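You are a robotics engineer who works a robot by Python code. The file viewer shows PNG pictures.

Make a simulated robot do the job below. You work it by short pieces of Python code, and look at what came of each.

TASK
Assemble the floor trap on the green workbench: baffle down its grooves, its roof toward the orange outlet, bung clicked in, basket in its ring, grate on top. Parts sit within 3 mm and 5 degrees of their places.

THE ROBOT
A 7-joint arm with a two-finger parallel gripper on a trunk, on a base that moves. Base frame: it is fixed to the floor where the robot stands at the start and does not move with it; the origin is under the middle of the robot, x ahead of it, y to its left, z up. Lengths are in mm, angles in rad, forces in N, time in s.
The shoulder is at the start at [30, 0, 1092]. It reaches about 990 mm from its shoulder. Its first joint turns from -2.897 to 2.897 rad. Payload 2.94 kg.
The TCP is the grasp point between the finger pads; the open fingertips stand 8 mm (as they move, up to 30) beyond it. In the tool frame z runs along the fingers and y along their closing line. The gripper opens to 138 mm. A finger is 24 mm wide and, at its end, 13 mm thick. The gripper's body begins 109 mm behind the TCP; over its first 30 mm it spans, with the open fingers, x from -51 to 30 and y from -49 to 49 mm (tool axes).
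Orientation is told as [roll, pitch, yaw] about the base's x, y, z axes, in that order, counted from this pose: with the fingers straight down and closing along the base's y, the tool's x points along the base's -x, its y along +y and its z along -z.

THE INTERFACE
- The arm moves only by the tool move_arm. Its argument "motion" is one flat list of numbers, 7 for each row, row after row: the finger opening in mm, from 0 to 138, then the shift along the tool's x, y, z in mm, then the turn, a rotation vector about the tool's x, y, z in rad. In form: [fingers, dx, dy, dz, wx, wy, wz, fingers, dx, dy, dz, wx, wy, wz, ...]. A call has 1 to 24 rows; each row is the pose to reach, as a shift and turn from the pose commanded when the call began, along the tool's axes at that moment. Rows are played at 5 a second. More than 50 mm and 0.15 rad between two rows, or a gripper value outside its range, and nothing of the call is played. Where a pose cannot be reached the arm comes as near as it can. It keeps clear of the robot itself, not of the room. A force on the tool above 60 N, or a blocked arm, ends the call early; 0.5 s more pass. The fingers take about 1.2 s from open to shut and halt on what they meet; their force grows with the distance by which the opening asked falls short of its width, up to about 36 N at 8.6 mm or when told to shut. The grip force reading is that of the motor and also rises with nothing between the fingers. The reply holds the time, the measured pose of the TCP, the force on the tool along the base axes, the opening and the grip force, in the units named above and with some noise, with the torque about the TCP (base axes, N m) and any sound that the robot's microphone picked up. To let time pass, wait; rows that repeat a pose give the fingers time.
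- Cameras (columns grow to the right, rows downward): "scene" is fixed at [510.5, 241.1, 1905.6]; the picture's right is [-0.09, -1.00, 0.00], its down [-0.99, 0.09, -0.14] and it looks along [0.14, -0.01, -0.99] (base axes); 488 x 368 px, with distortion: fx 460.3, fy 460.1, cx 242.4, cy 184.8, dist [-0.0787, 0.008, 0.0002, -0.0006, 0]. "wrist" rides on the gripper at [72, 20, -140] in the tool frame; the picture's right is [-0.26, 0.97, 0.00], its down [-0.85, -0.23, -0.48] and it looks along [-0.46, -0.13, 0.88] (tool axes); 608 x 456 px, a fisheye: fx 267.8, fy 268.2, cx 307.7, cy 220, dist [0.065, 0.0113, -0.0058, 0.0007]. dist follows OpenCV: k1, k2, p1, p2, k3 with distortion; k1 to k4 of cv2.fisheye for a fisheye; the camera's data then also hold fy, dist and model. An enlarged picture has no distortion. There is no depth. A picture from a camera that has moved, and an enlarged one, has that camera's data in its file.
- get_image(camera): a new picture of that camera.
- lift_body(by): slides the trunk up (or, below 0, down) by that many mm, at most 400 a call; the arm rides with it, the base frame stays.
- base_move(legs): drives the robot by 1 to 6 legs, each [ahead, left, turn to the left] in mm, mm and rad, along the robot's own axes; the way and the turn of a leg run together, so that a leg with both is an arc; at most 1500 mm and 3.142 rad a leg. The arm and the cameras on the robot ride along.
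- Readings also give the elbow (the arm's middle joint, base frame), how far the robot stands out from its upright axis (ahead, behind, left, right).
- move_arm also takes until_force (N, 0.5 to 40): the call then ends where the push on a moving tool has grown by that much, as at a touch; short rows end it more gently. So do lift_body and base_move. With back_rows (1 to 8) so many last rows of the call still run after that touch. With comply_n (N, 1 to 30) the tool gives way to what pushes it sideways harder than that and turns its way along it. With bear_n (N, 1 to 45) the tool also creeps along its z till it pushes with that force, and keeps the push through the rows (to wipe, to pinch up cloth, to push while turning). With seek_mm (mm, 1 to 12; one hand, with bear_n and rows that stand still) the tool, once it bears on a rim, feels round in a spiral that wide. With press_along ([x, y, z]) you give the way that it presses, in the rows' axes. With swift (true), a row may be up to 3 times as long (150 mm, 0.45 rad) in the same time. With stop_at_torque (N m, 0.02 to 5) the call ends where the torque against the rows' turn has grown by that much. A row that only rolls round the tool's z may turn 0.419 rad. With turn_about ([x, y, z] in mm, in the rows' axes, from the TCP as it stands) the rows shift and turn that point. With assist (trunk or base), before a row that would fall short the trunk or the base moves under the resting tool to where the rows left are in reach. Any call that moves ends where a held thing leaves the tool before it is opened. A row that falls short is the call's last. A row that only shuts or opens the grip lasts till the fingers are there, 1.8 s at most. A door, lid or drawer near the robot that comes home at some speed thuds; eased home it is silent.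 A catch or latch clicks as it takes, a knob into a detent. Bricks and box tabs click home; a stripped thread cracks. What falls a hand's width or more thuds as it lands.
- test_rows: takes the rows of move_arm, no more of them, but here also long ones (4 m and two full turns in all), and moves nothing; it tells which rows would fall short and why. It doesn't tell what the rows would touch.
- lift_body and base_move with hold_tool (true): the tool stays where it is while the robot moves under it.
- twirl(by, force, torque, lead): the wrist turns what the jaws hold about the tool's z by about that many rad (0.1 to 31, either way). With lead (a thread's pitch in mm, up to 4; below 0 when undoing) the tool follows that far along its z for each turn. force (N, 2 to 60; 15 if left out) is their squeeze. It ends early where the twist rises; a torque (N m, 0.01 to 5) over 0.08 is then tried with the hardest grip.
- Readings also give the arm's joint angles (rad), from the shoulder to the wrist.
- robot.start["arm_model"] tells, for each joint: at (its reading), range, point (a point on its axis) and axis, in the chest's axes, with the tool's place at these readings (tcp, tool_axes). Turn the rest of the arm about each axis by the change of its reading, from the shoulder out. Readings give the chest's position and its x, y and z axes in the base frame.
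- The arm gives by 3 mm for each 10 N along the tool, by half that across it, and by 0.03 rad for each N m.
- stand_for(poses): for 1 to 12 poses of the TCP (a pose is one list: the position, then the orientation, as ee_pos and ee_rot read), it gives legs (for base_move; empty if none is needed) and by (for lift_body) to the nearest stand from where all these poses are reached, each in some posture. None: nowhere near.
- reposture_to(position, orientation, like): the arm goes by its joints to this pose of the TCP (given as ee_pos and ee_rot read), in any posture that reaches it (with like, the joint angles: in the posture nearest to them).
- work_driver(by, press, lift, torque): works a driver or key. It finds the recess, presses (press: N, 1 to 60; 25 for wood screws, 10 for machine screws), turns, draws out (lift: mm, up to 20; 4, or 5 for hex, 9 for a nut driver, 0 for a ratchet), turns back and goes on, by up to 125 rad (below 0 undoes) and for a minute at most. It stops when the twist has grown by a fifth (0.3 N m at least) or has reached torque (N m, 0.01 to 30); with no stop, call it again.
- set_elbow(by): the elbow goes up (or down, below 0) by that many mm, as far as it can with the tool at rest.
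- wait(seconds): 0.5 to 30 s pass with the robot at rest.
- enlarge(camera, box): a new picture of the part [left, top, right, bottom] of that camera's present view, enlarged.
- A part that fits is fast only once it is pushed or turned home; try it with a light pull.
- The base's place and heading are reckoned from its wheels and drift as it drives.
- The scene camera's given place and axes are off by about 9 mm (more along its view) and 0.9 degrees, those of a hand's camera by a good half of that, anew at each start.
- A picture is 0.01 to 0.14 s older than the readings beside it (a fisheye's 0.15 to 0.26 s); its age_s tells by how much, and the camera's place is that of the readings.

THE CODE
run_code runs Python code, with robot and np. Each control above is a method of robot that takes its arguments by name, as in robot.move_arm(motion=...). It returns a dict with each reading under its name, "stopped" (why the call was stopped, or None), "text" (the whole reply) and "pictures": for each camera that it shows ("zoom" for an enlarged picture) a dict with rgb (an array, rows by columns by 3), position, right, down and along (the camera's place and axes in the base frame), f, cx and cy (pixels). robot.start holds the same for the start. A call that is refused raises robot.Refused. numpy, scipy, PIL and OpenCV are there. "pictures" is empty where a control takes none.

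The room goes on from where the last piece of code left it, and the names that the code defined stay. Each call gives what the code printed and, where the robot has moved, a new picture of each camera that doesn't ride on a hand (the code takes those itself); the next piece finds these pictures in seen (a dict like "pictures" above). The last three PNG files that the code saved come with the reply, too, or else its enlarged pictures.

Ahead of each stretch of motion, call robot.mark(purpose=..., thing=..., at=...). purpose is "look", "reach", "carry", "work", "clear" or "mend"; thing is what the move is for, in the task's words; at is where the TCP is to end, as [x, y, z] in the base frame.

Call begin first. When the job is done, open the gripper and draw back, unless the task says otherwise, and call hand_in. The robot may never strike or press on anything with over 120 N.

Request:
begin()

```text
The code runs in /workdir/runs/start0.
clock: 0.0
ee_pos: [263.3, 239.9, 1246.1]
ee_rot: [-0.004, 0.01, -0.019]
ft_force: [0.2, -0.8, -1.1]
ft_torque: [0.01, -0.04, -0.01]
finger_gap: 138.1
grip_force: 0.1
joint angles: [-0.962, -0.119, -0.145, 1.602, -0.012, 1.669, 0.836]
elbow: [29.2, -6.7, 1453.5]
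trunk travel left (down, up): [-312.0, 141.0]
robot x, y, heading: [-0.1, -0.4, 0.002]
stands out: [316.0, 283.0, 333.0, 283.0]
chest position: [0.0, -0.3, 1092.6]
chest axes: [[1.0, 0.0, 0.0], [0.0, 1.0, 0.0], [0.0, 0.0, 1.0]]
at 0 s; pictures: scene
```

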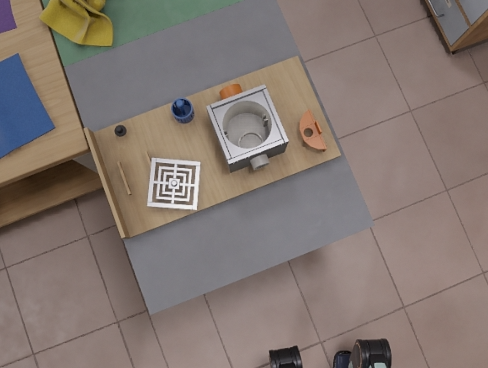

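```python
import numpy as np, json
from PIL import Image
s=robot.start
print(s.keys())
print(s['text'])
print(s['arm_model'])
p=s['pictures']['scene']
print({k:v for k,v in p.items() if k!='rgb'})
r=robot.enlarge(camera='scene',box=[70,40,350,250])
print(r['text'])
Image.fromarray(r['pictures']['zoom']['rgb']).save('z1.png')
print({k:v for k,v in r['pictures']['zoom'].items() if k!='rgb'})
r2=robot.enlarge(camera='scene',box=[195,75,300,180])
Image.fromarray(r2['pictures']['zoom']['rgb']).save('z2.png')
r3=robot.enlarge(camera='scene',box=[280,100,345,165])
Image.fromarray(r3['pictures']['zoom']['rgb']).save('z3.png')
```

```text
dict_keys(['stopped', 'text', 'clock', 'ee_pos', 'ee_rot', 'ft_force', 'ft_torque', 'finger_gap', 'grip_force', 'joint angles', 'elbow', 'trunk travel left (down, up)', 'robot x, y, heading', 'stands out', 'chest position', 'chest axes', 'pictures', 'arm_model'])
clock: 0.0
ee_pos: [263.3, 239.9, 1246.1]
ee_rot: [-0.004, 0.01, -0.019]
ft_force: [0.2, -0.8, -1.1]
ft_torque: [0.01, -0.04, -0.01]
finger_gap: 138.1
grip_force: 0.1
joint angles: [-0.962, -0.119, -0.145, 1.602, -0.012, 1.669, 0.836]
elbow: [29.2, -6.7, 1453.5]
trunk travel left (down, up): [-312.0, 141.0]
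robot x, y, heading: [-0.1, -0.4, 0.002]
stands out: [316.0, 283.0, 333.0, 283.0]
chest position: [0.0, -0.3, 1092.6]
chest axes: [[1.0, 0.0, 0.0], [0.0, 1.0, 0.0], [0.0, 0.0, 1.0]]
{'at': [-0.96203, -0.11851, -0.14486, 1.60274, -0.01309, 1.66801, 0.83566], 'range': [[-2.86234, 2.86234], [-1.46608, 2.05949], [-2.56563, 2.56563], [0.03491, 2.56563], [-2.86234, 2.86234], [-2.00713, 2.00713], [-3.00197, 3.00197]], 'point': [[30.0, 0.0, -140.0], [30.0, 0.0, 0.0], [22.7, -10.5, 107.2], [28.9, -10.2, 361.5], [103.8, 68.7, 405.1], [266.1, 241.5, 425.3], [265.4, 241.1, 355.3]], 'axis': [[0.0, 0.0, -1.0], [-0.8203, 0.5719, 0.0], [-0.0676, -0.0969, 0.993], [-0.7297, 0.6835, 0.0171], [0.6822, 0.7262, 0.0851], [-0.7291, 0.6844, 0.0041], [-0.0112, -0.0059, -0.9999]], 'slides': [False, False, False, False, False, False, False], 'tcp': [263.1, 239.9, 153.4], 'tool_axes': [[-0.9998, 0.0187, 0.011], [0.0186, 0.9998, -0.0061], [-0.0112, -0.0059, -0.9999]]}
{'position': array([ 510.5,  241.1, 1905.6]), 'right': array([-0.0936, -0.9956,  0.    ]), 'down': array([-0.9859,  0.0927, -0.1395]), 'along': array([ 0.1389, -0.0131, -0.9902]), 'f': 460.3, 'cx': 242.4, 'cy': 184.8, 'fy': 460.1, 'dist': array([-0.0787,  0.008 ,  0.0002, -0.0006,  0.    ]), 'model': 'radial', 'age_s': 0.043}
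1.71 times; it has an f, cx and cy of its own
{'position': array([ 510.5,  241.1, 1905.6]), 'right': array([-0.0936, -0.9956,  0.    ]), 'down': array([-0.9859,  0.0927, -0.1395]), 'along': array([ 0.1389, -0.0131, -0.9902]), 'f': 789.1, 'cx': 301.0, 'cy': 256.2, 'age_s': 0.043}
at 0 s; pictures: z1.png, z2.png, z3.png
```

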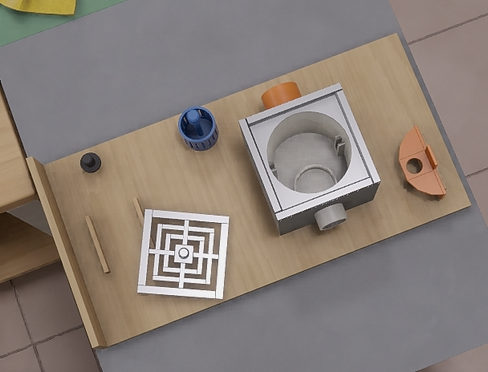

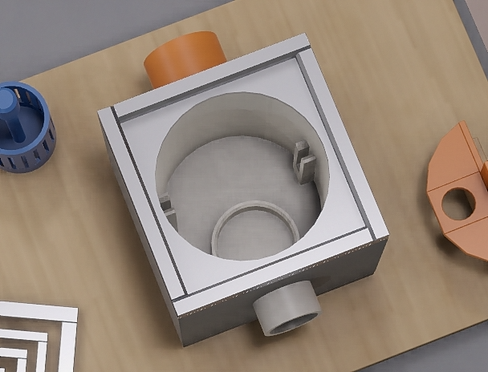

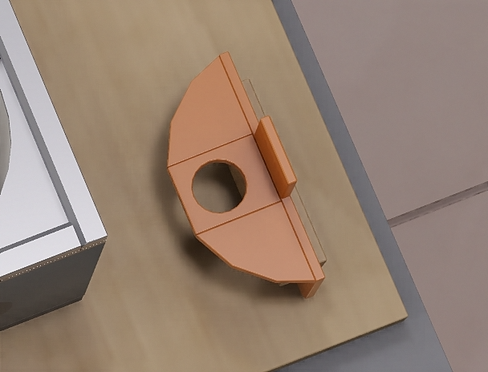

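```python
def zoom(cam,box,name,scale=2):
    r=robot.enlarge(camera=cam,box=box)
    p=r['pictures']['zoom']
    im=Image.fromarray(p['rgb'])
    im=im.resize((im.width*scale,im.height*scale),Image.BICUBIC)
    im.save(name)
    print(name,r['text'],p['rgb'].shape,p['f'],p['cx'],p['cy'])
    return p
zb=zoom('scene',[90,108,150,153],'z1.png')
zk=zoom('scene',[150,85,215,135],'z2.png')
zg=zoom('scene',[120,140,220,215],'z3.png')
```

```text
z1.png 7.96 times; it has an f, cx and cy of its own (372, 488, 3) 3662.0 1225.3 622.0
z2.png 7.35 times; it has an f, cx and cy of its own (372, 488, 3) 3381.6 686.5 738.6
z3.png 4.85 times; it has an f, cx and cy of its own (372, 488, 3) 2230.4 596.4 221.7
at 0 s; pictures: z1.png, z2.png, z3.png
```

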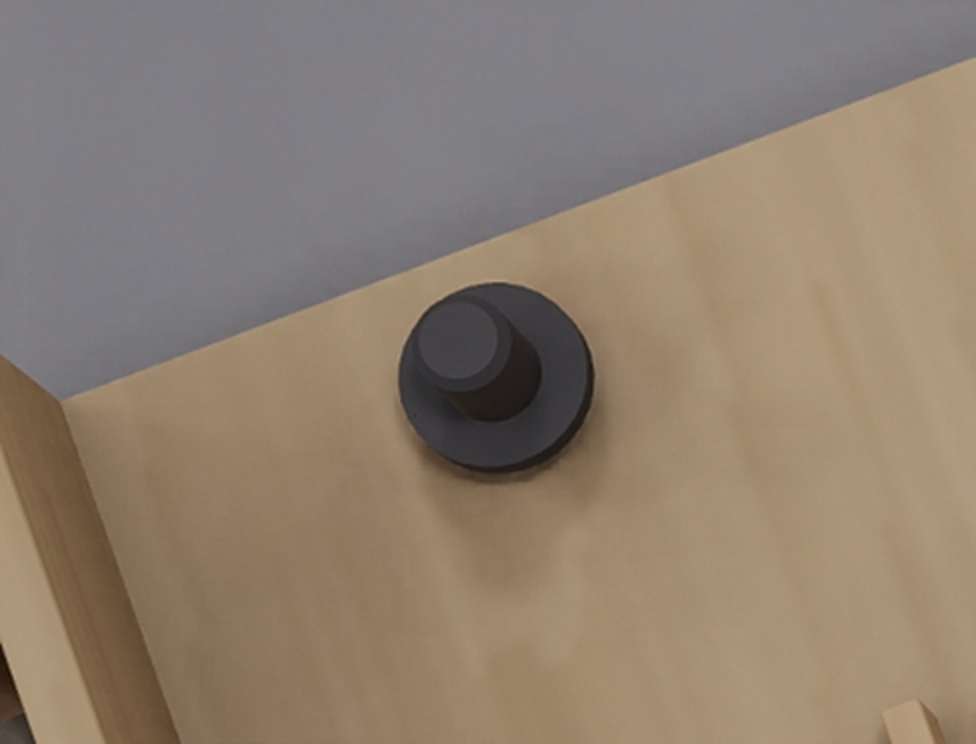

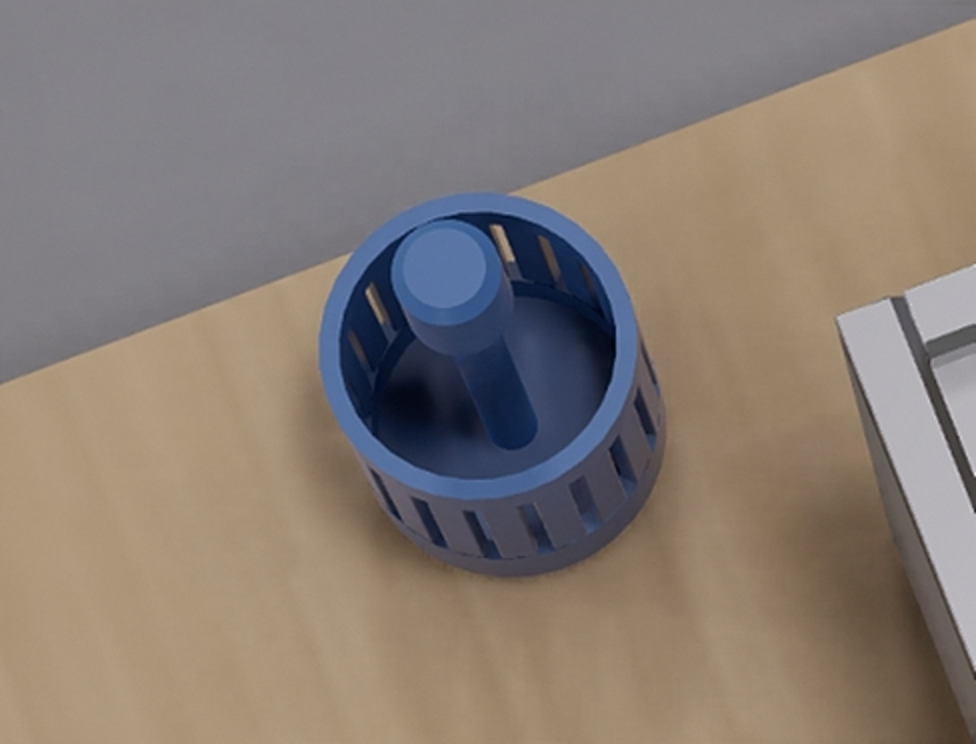

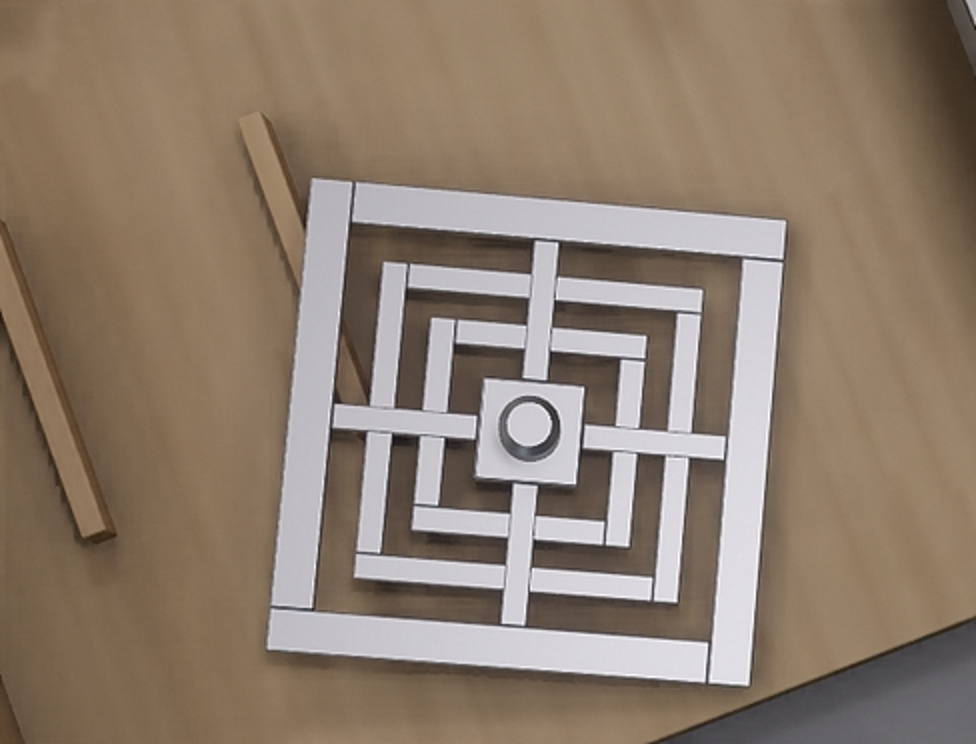

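```python
r=robot.get_image(camera='wrist')
w0=r['pictures']['wrist']
print({k:v for k,v in w0.items() if k!='rgb'})
Image.fromarray(w0['rgb']).resize((1216,912),Image.BICUBIC).save('w0.png')
sc=robot.get_image(camera='scene')['pictures']['scene']
Image.fromarray(sc['rgb']).resize((1464,1104),Image.BICUBIC).save('s0.png')
```

```text
{'position': array([ 193.3,  261.5, 1386.1]), 'right': array([ 0.2796,  0.9601, -0.0093]), 'down': array([ 0.8499, -0.243 ,  0.4676]), 'along': array([ 0.4467, -0.1386, -0.8838]), 'f': 267.8, 'cx': 307.7, 'cy': 220.0, 'fy': 268.2, 'dist': array([ 0.065 ,  0.0113, -0.0058,  0.0007]), 'model': 'fisheye', 'age_s': 0.23}
at 0 s; pictures: w0.png, s0.png
```

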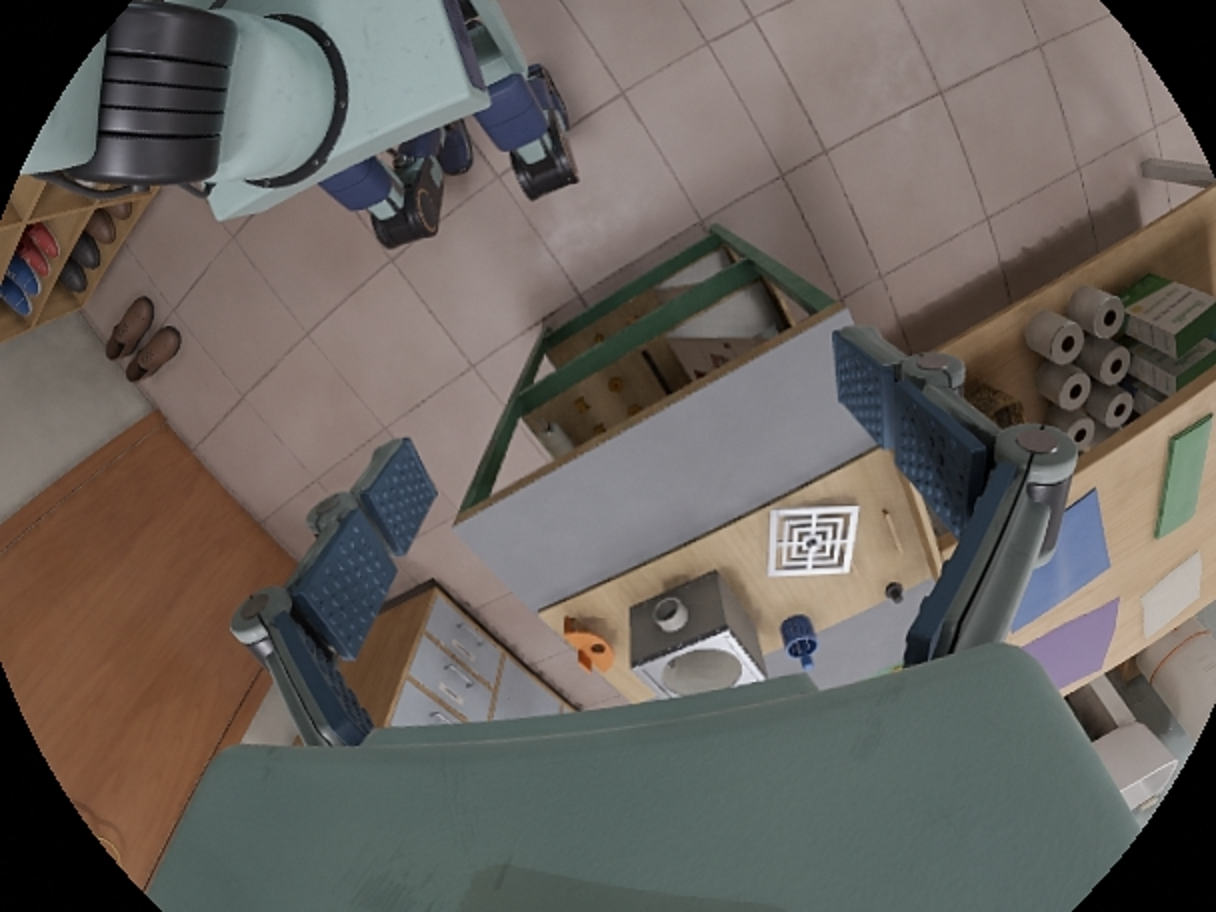

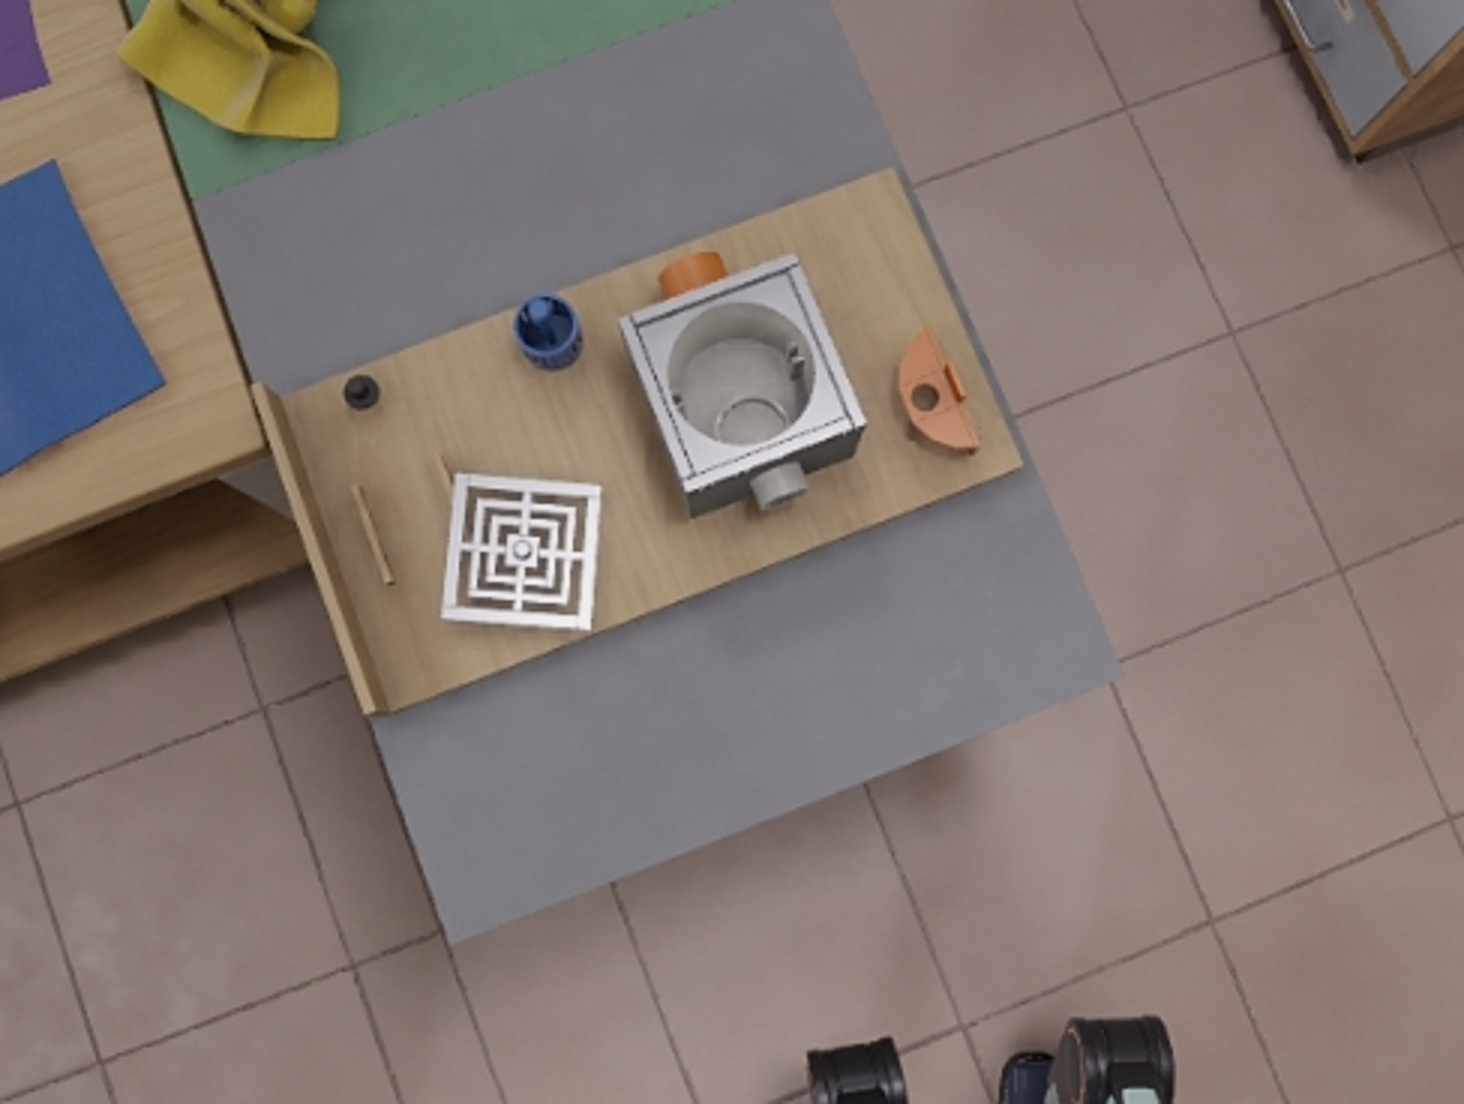

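```python
wz1=zoom('wrist',[262,280,392,360],'z1.png')
wz2=zoom('wrist',[375,235,480,340],'z2.png')
wz3=zoom('wrist',[270,298,320,342],'z3.png')
```

```text
z1.png 4.24 times; it has an f, cx and cy of its own (608, 608, 3) 1136.0 210.7 -154.5
z2.png 4.41 times; it has an f, cx and cy of its own (608, 608, 3) 1180.7 -302.3 -46.2
z3.png 8.47 times; it has an f, cx and cy of its own (608, 608, 3) 2268.1 418.8 -583.1
at 0 s; pictures: z1.png, z2.png, z3.png
```

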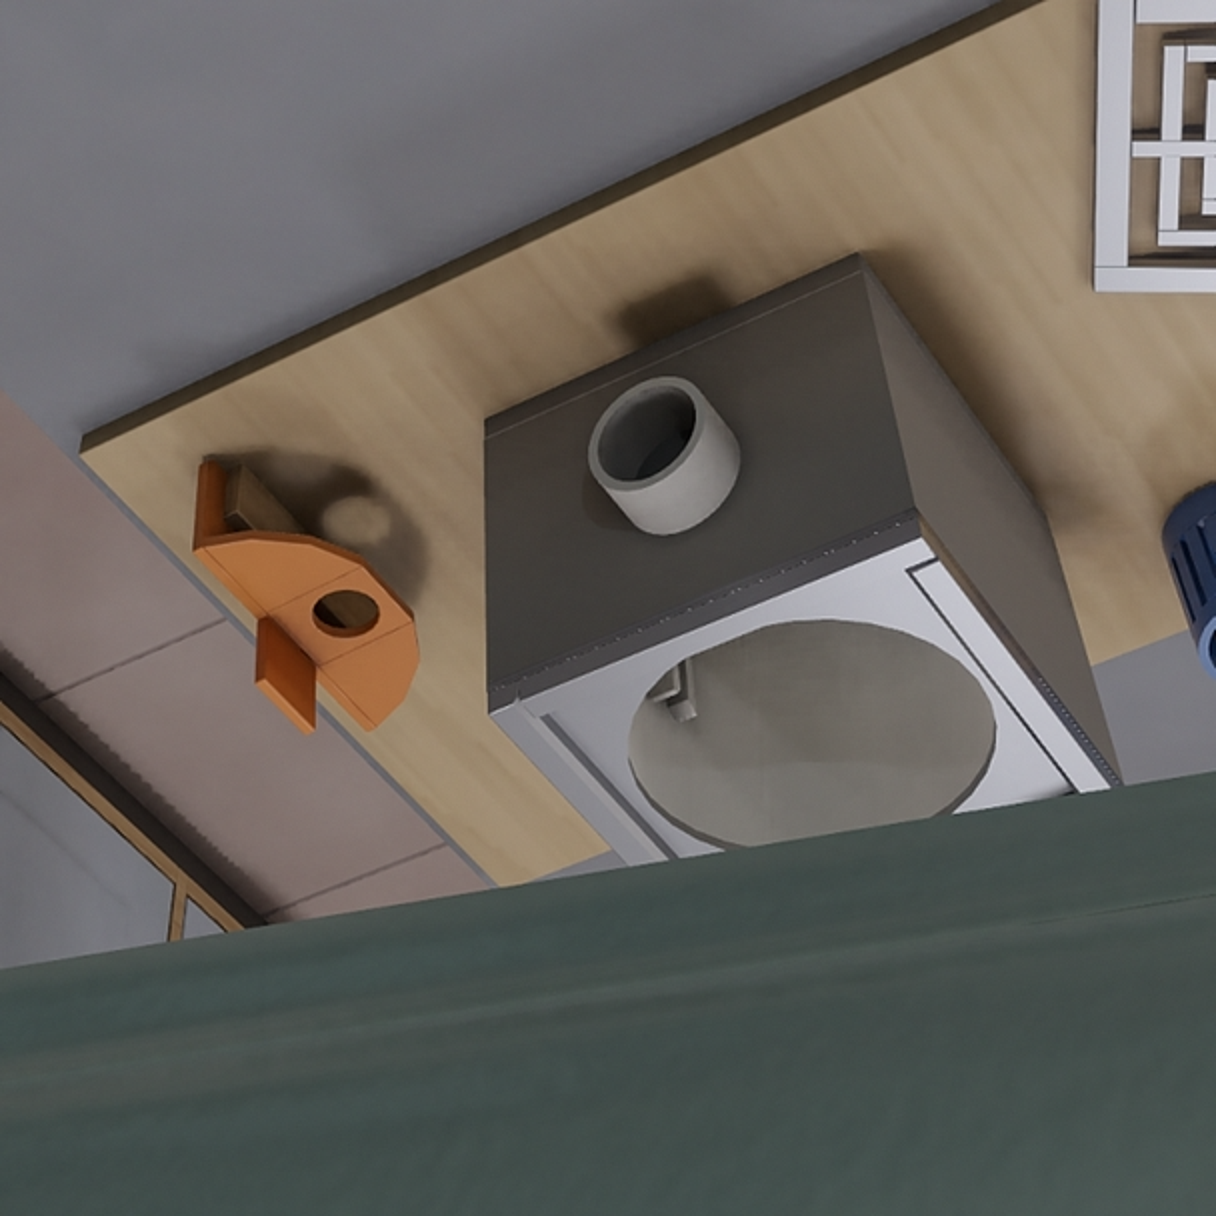

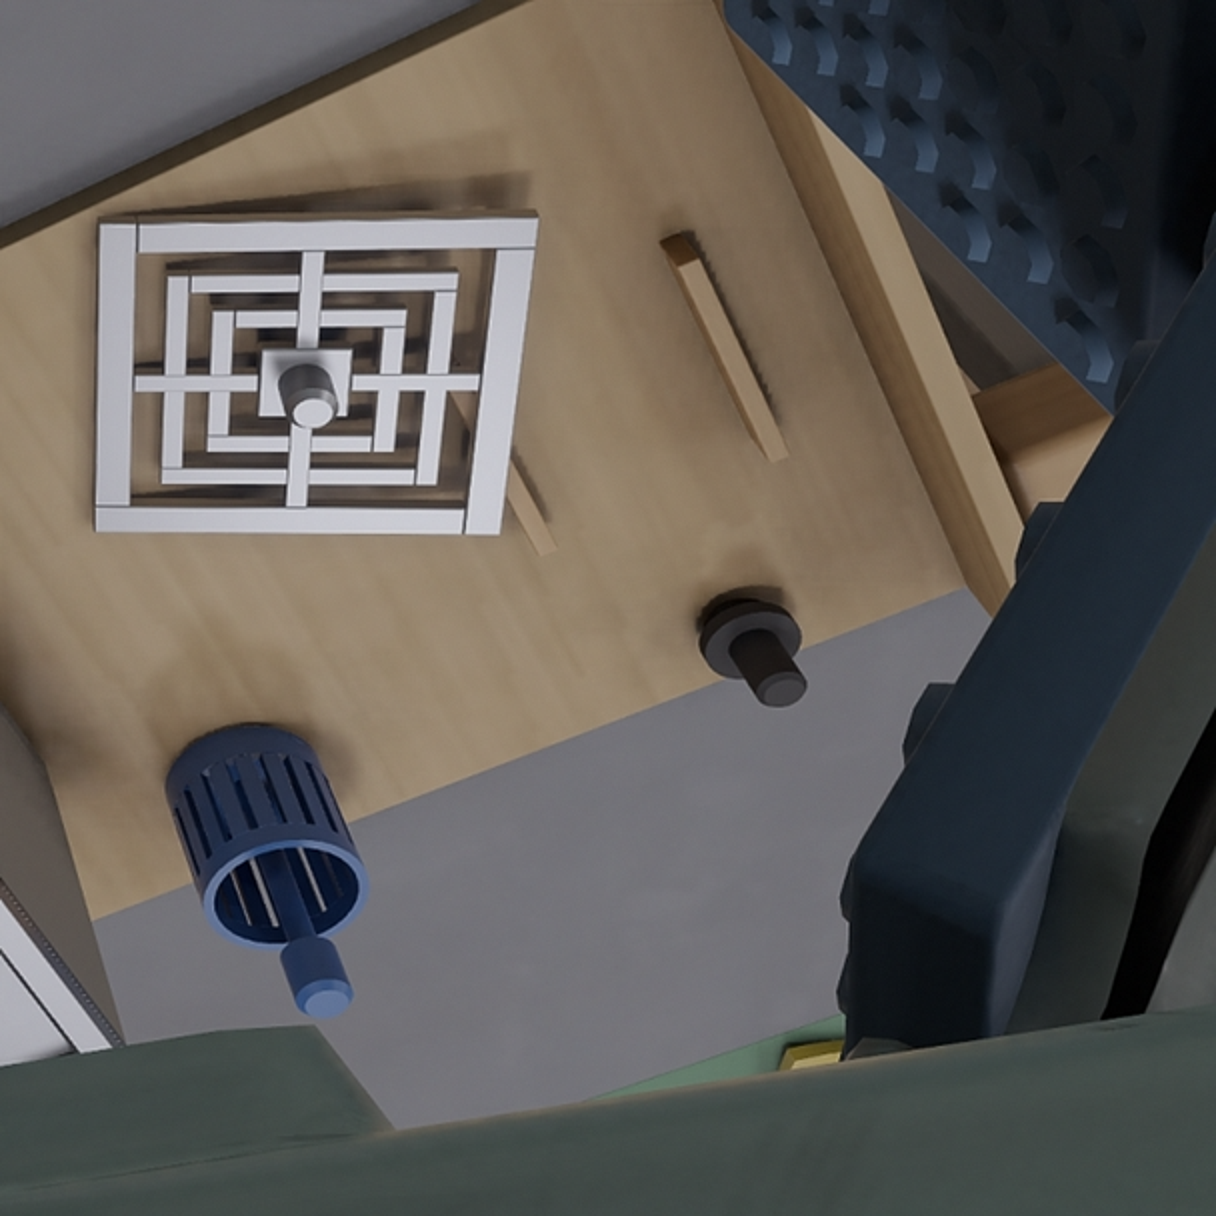

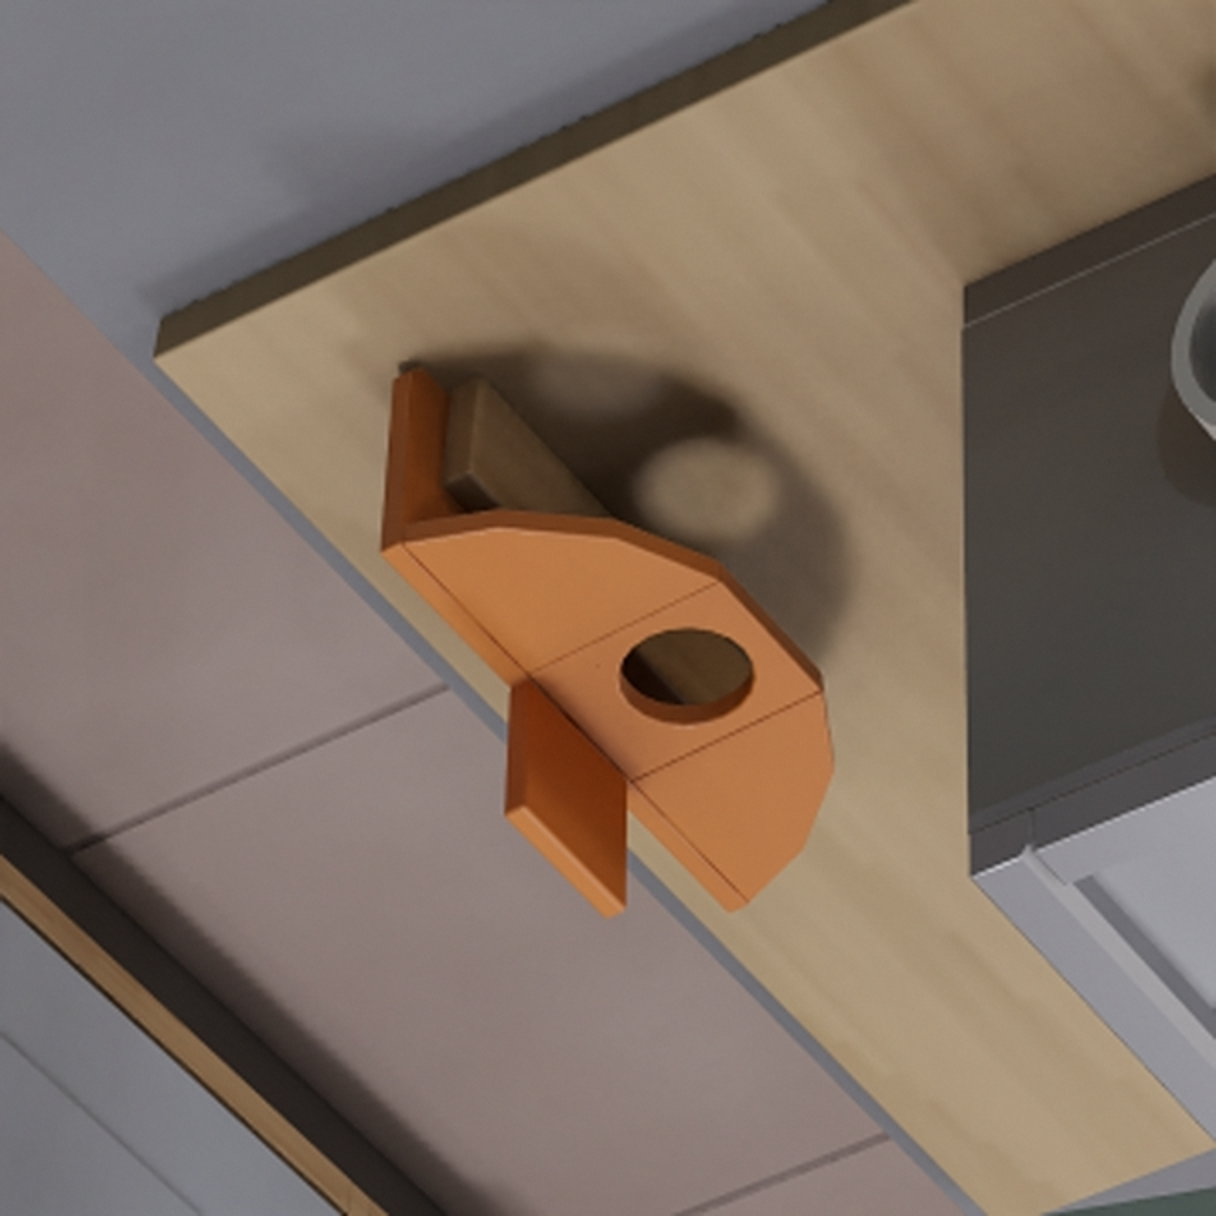

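```python
sz1=zoom('scene',[195,78,315,178],'z1.png')
sz2=zoom('scene',[280,100,360,162],'z2.png')
sz3=zoom('scene',[212,95,282,153],'z3.png')
```

```text
z1.png 3.70 times; it has an f, cx and cy of its own (372, 488, 3) 1702.1 196.9 397.6
z2.png 5.93 times; it has an f, cx and cy of its own (372, 488, 3) 2730.7 -219.5 507.6
z3.png 6.39 times; it has an f, cx and cy of its own (372, 488, 3) 2940.5 214.2 575.8
at 0 s; pictures: z1.png, z2.png, z3.png
```

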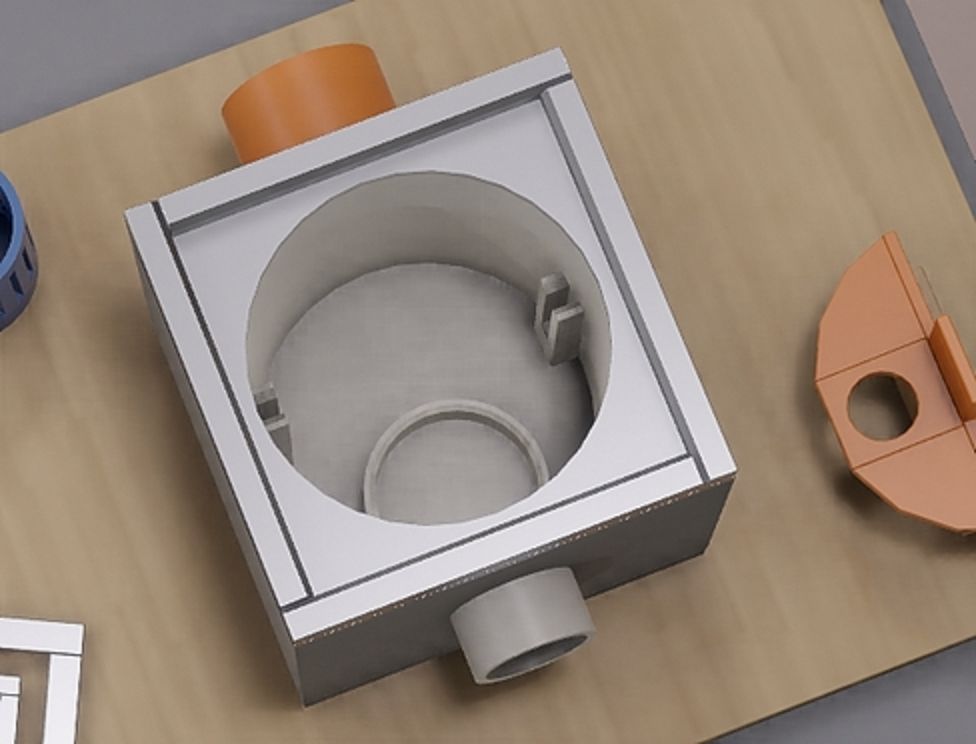

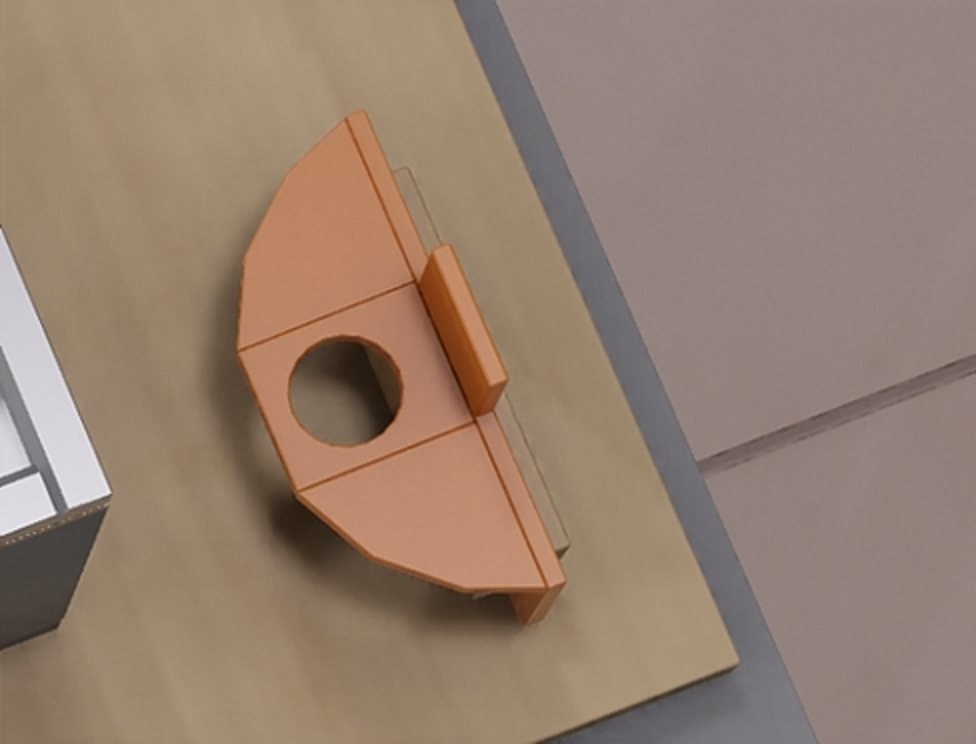

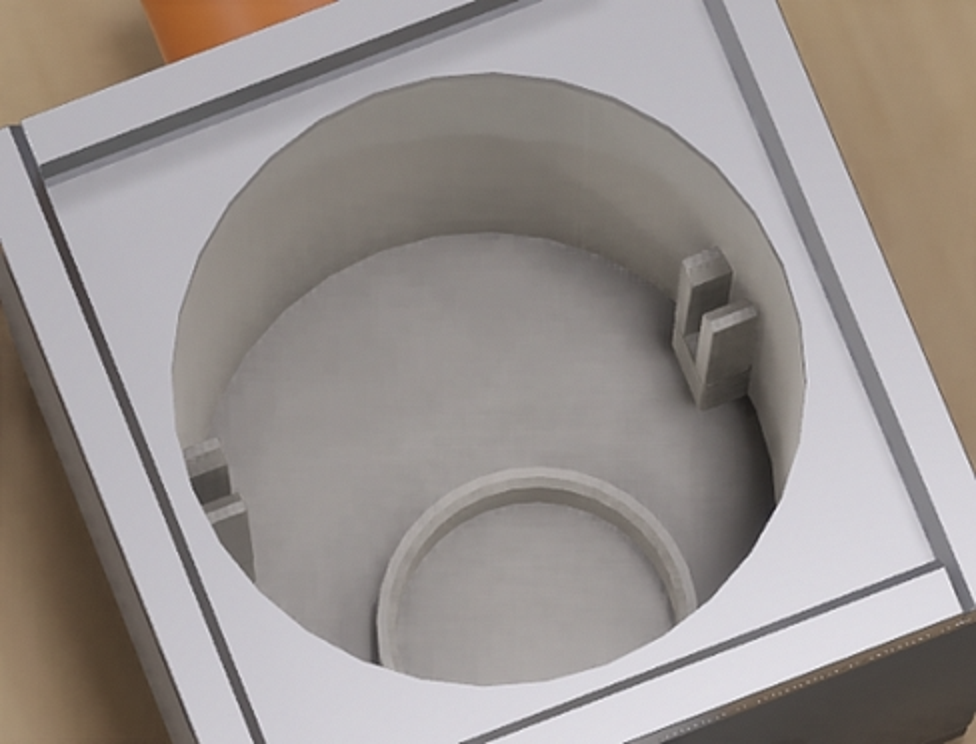

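```python
from scipy.spatial.transform import Rotation as Rot
from scipy.optimize import least_squares
np.set_printoptions(precision=2,suppress=True,linewidth=150)
def camR(p): 
    M=np.array([p['right'],p['down'],p['along']]).T
    U,_,Vt=np.linalg.svd(M); return U@Vt
def nray(p,uv,scale=2):
    u=(uv[0]+0.5)/scale-0.5; v=(uv[1]+0.5)/scale-0.5
    d=np.array([(u-p['cx'])/p['f'],(v-p['cy'])/p['f'],1.0]); return d/np.linalg.norm(d)
def ray(p,uv,scale=2):
    return np.array(p['position'],float),camR(p)@nray(p,uv,scale)
def tri(rays):
    A=np.zeros((3,3));b=np.zeros(3)
    for o,d in rays:
        M=np.eye(3)-np.outer(d,d);A+=M;b+=M@o
    X=np.linalg.solve(A,b)
    return X,[np.linalg.norm(np.cross(X-o,d)) for o,d in rays]
def onz(r,z):
    o,d=r; return o+d*(z-o[2])/d[2]
V=dict(wz1=wz1,wz2=wz2,wz3=wz3,sz1=sz1,sz2=sz2,sz3=sz3,zg=zg,zb=zb,zk=zk)
OBS={
'board_nr':[('wz3',156,357),('sz2',738,661)],
'body_t_nr':[('wz3',973,879),('sz2',111,494)],
'body_t_nl':[('wz1',921,537),('sz1',294,641)],
'body_b_nr':[('wz1',485,420),('sz1',704,553)],
'body_b_nl':[('wz1',860,253),('sz1',305,707)],
'bf_a':[('wz3',724,577),('sz2',301,491)],
'bf_b':[('wz3',822,690),('sz2',240,350)],
'bf_c':[('wz3',529,676),('sz2',475,421)],
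'bf_d':[('wz3',632,781),('sz2',415,282)],
'bf_e':[('wz3',404,541),('sz2',547,587)],
'bf_f':[('wz3',748,902),('sz2',346,120)],
'bf_hole':[('wz3',687,677),('sz2',346,390)],
'bf_tab':[('wz3',566,860),('sz2',470,316)],
'g1':[('wz2',100,224),('zg',750,686)],
'g2':[('wz2',538,217),('zg',267,649)],
'g3':[('wz2',499,534),('zg',312,178)],
'g4':[('wz2',95,531),('zg',787,220)],
'gk':[('wz2',313,411),('zg',529,424)],
'bung':[('wz2',781,690),('zb',458,340)],
'bask':[('wz2',325,1003),('zk',445,266)],
}
P0={}
for k,o in OBS.items():
    X,e=tri([ray(V[v],(a,b)) for v,a,b in o]);P0[k]=X
    print(k,X,np.round(e,1))
```

```text
board_nr [708.28 -11.08 844.49] [0.4 0.4]
body_t_nr [727.62 122.01 956.83] [0.5 0.5]
body_t_nl [690.21 251.64 957.05] [1.1 1.1]
body_b_nr [727.23 122.03 846.86] [0. 0.]
body_b_nl [689.48 252.26 848.42] [0.2 0.2]
bf_a [742.22  77.35 881.65] [0.6 0.6]
bf_b [770.78  85.56 881.99] [0.2 0.2]
bf_c [751.94  42.57 884.79] [0.1 0.1]
bf_d [780.43  50.77 884.19] [0.1 0.1]
bf_e [718.57  32.66 883.98] [0.2 0.2]
bf_f [813.79  60.32 883.92] [0.1 0.1]
bf_hole [760.68  66.2  883.24] [0.1 0.1]
bf_tab [766.5   45.69 908.46] [0. 0.]
g1 [610.51 336.6  852.01] [0.5 0.5]
g2 [628.42 446.74 866.74] [0.7 0.7]
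g3 [739.42 429.1  866.04] [0.6 0.6]
g4 [721.72 319.   850.95] [0.3 0.3]
gk [675.   381.48 870.62] [0.6 0.6]
bung [813.54 501.36 875.45] [0.6 0.6]
bask [843.24 348.73 927.63] [0.8 0.8]
at 0 s; pictures: none, as the robot has not moved
```

```python
import cv2
def rawray(p,uv,scale=1):
    u=(uv[0]+0.5)/scale-0.5; v=(uv[1]+0.5)/scale-0.5
    K=np.array([[p['f'],0,p['cx']],[0,p.get('fy',p['f']),p['cy']],[0,0,1]])
    pt=np.array([[[u,v]]],float)
    if p.get('model')=='fisheye': q=cv2.fisheye.undistortPoints(pt,K,np.array(p['dist']))
    else: q=cv2.undistortPoints(pt,K,np.array(p['dist']))
    d=np.array([*q[0,0],1.0]);d/=np.linalg.norm(d)
    return np.array(p['position'],float),camR(p)@d
th=np.radians(16.1);U=np.array([np.cos(th),np.sin(th),0]);Vv=np.array([-np.sin(th),np.cos(th),0]);Z=np.array([0,0,1.])
def uvz(X): return np.array([X@U,X@Vv,X[2]])
for n,a,b in [('NL',(452,944),(845,308)),('NR',(1122,678),(455,525))]:
    X,e=tri([rawray(sc,a,3),rawray(w0,b,2)]);print(n,X,uvz(X),e)
for b in [(545,328),(714,228)]:
    X=onz(rawray(w0,b,2),0);print('leg',X,uvz(X))
for a in [(855,1040),(1115,1018)]:
    X=onz(rawray(sc,a,3),80);print('wheel',X)
X,e=tri([ray(wz1,(686,714)),ray(sz3,(703,262))]);print('rail',X,uvz(X),e)
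for k in P0: print(k,uvz(P0[k]))
for a in [(265,430),(0,535),(250,370)]:
    print(uvz(onz(rawray(sc,a,3),800)))
zoom('wrist',[100,0,330,160],'z1.png');zoom('wrist',[215,100,435,275],'z2.png');
```

```text
NL [383.83 462.25 834.31] [496.97 337.67 834.31] [np.float64(1.6575356889929411), np.float64(1.6575356889927058)]
NR [536.87 -69.09 830.02] [ 496.65 -215.26  830.02] [np.float64(1.9521040350045578), np.float64(1.9521040350044745)]
leg [514.77 -43.32   0.  ] [ 482.57 -184.37    0.  ]
leg [380.34 451.45   0.  ] [490.62 328.27   0.  ]
wheel [125.02 113.52  80.  ]
wheel [ 117.68 -224.91   80.  ]
rail [802.11 165.35 909.55] [816.5  -63.58 909.55] [np.float64(0.19992997039392674), np.float64(0.19992997039399873)]
board_nr [ 677.42 -207.06  844.49]
body_t_nr [732.92 -84.55 956.83]
body_t_nl [732.92  50.36 957.05]
body_b_nr [732.55 -84.43 846.86]
body_b_nl [732.39  51.17 848.42]
bf_a [ 734.56 -131.51  881.65]
bf_b [ 764.28 -131.54  881.99]
bf_c [ 734.25 -167.62  884.79]
bf_d [ 763.9  -167.64  884.19]
bf_e [ 699.44 -167.89  883.98]
bf_f [ 798.6  -167.73  883.92]
bf_hole [ 749.21 -147.34  883.24]
bf_tab [ 749.11 -168.66  908.46]
g1 [679.91 154.09 852.01]
g2 [727.66 254.95 866.74]
g3 [829.41 207.21 866.04]
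g4 [781.88 106.35 850.95]
gk [754.32 179.33 870.62]
bung [920.66 256.09 875.45]
bask [906.88 101.21 927.63]
[939.92 350.97 800.  ]
[938.88 587.76 800.  ]
[993.32 346.56 800.  ]
z1.png 1.76 times; it has an f, cx and cy of its own (608, 608, 3) 470.7 559.9 653.4
z2.png 2.48 times; it has an f, cx and cy of its own (608, 608, 3) 663.8 251.3 398.1
at 0 s; pictures: z1.png, z2.png
```

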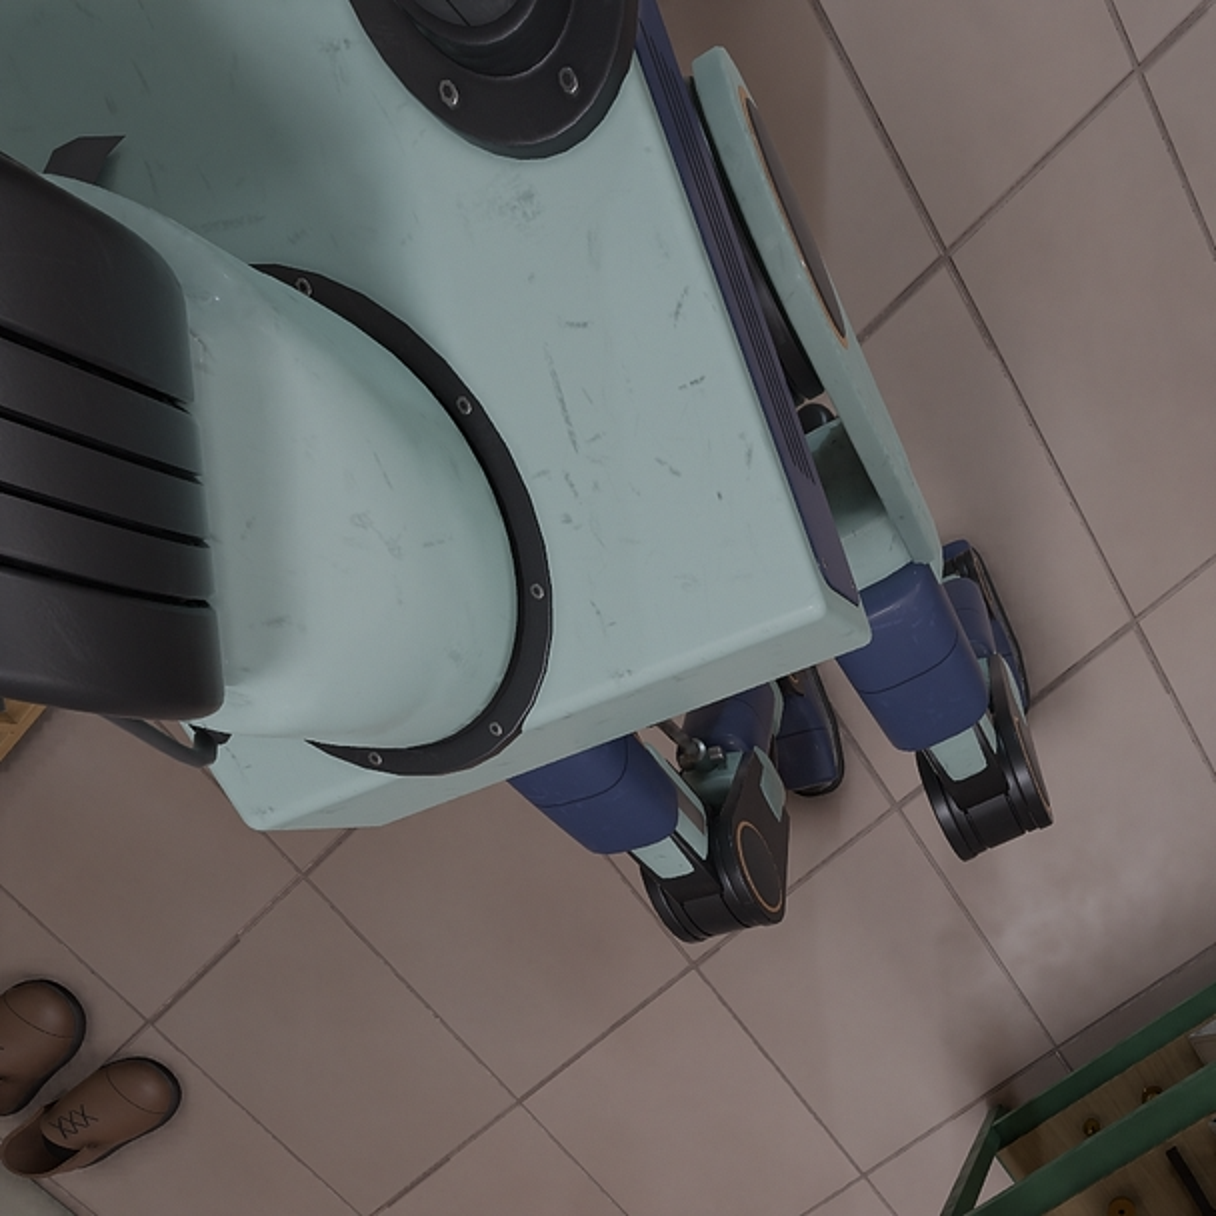

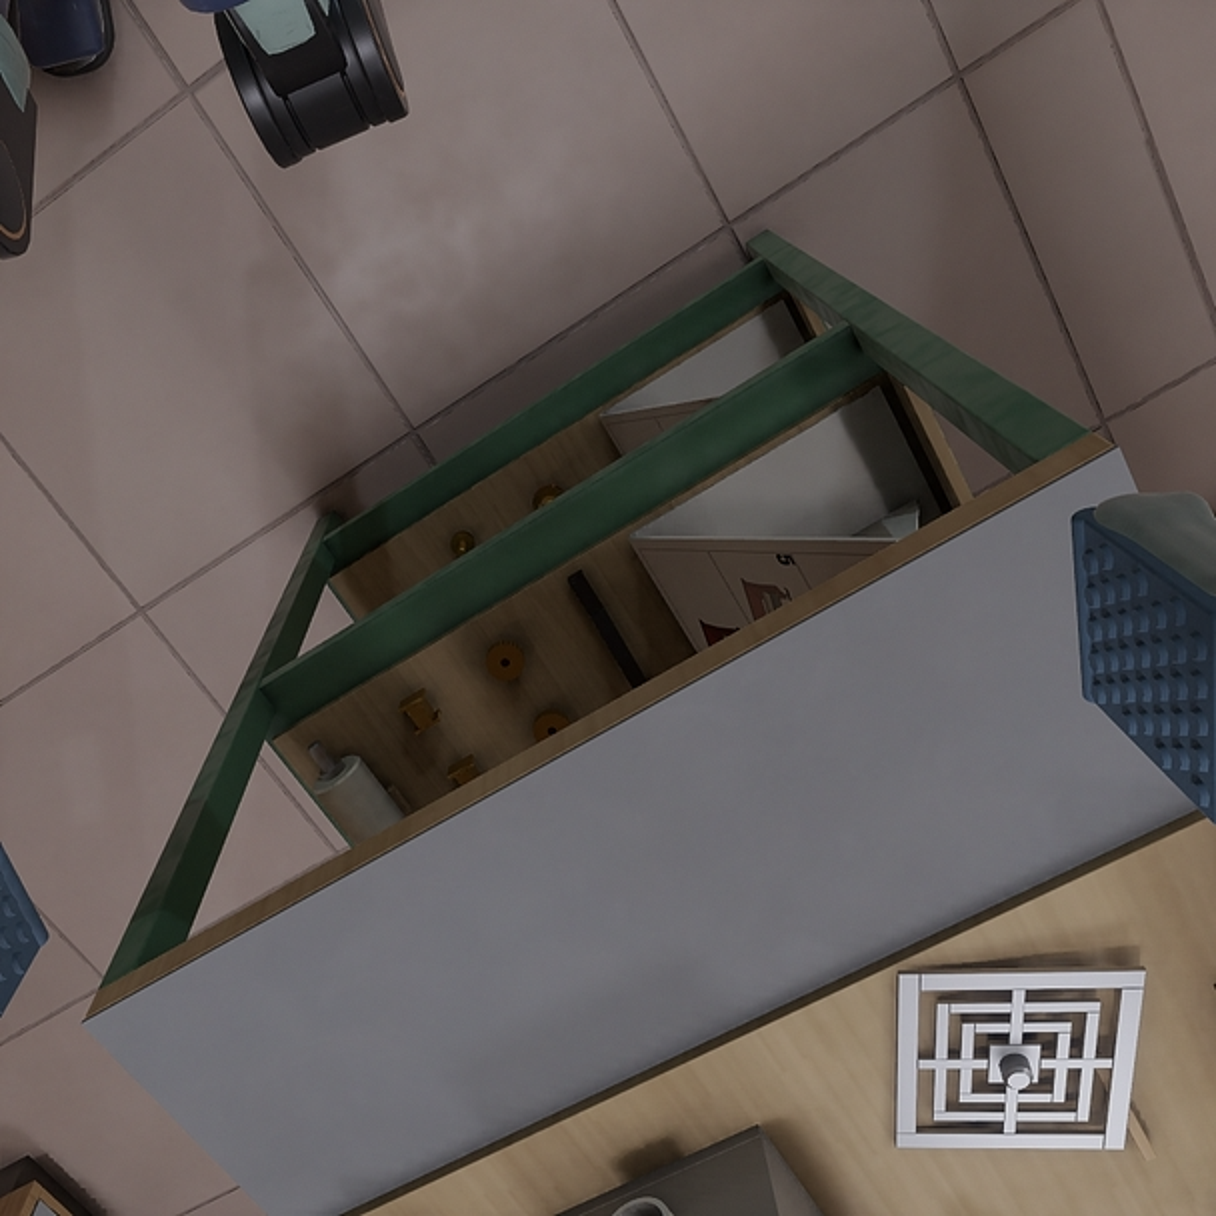

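```python
X,e=tri([rawray(sc,(855,1043),3),rawray(w0,(552,190),2)]);print('knee',X,e)
def W(u,v,z): return u*U+v*Vv+z*Z
y16=th;y74=th-np.pi/2
poses=[[*W(749,-168,915),0,0,y16],[*W(749,-168,1040),0,0,y16],[*W(810,-17,1040),0,0,y74],[*W(810,-17,950),0,0,y74],
[*W(921,256,885),0,0,y16],[*W(921,256,1020),0,0,y16],[*W(830,-17,950),0,0,y16],[*W(907,101,935),0,0,y16],[*W(907,101,1070),0,0,y16],[*W(754,179,885),0,0,-0.16]]
poses=[[float(x) for x in p] for p in poses]
r=robot.stand_for(poses=poses);print(r)
for p in poses: print(np.round(p,1),robot.stand_for(poses=[p])['text'])
```

```text
knee [182.22 133.76 366.02] [np.float64(0.06563081578367325), np.float64(0.06563081578361235)]
{'stopped': None, 'text': 'legs: None\nby: None', 'legs': None, 'by': None, 'pictures': {}}
[766.2  46.3 915.    0.    0.    0.3] legs: [[225.0, -150.0, 0.0]]
by: 0.0
[ 766.2   46.3 1040.     0.     0.     0.3] legs: [[225.0, -150.0, 0.0]]
by: 100.0
[ 782.9  208.3 1040.     0.     0.    -1.3] legs: [[150.0, 150.0, 0.0]]
by: 100.0
[782.9 208.3 950.    0.    0.   -1.3] legs: [[150.0, 150.0, 0.0]]
by: 100.0
[813.9 501.4 885.    0.    0.    0.3] legs: [[300.0, 750.0, 0.0]]
by: 0.0
[ 813.9  501.4 1020.     0.     0.     0.3] legs: [[300.0, 750.0, 0.0]]
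by: 100.0
[802.2 213.8 950.    0.    0.    0.3] legs: [[150.0, 150.0, 0.0]]
by: 100.0
[843.4 348.6 935.    0.    0.    0.3] legs: [[300.0, 750.0, 0.0]]
by: 100.0
[ 843.4  348.6 1070.     0.     0.     0.3] legs: [[300.0, 750.0, 0.0]]
by: 100.0
[674.8 381.1 885.    0.    0.   -0.2] legs: [[150.0, 150.0, 0.0]]
by: 0.0
at 0 s; pictures: scene
```

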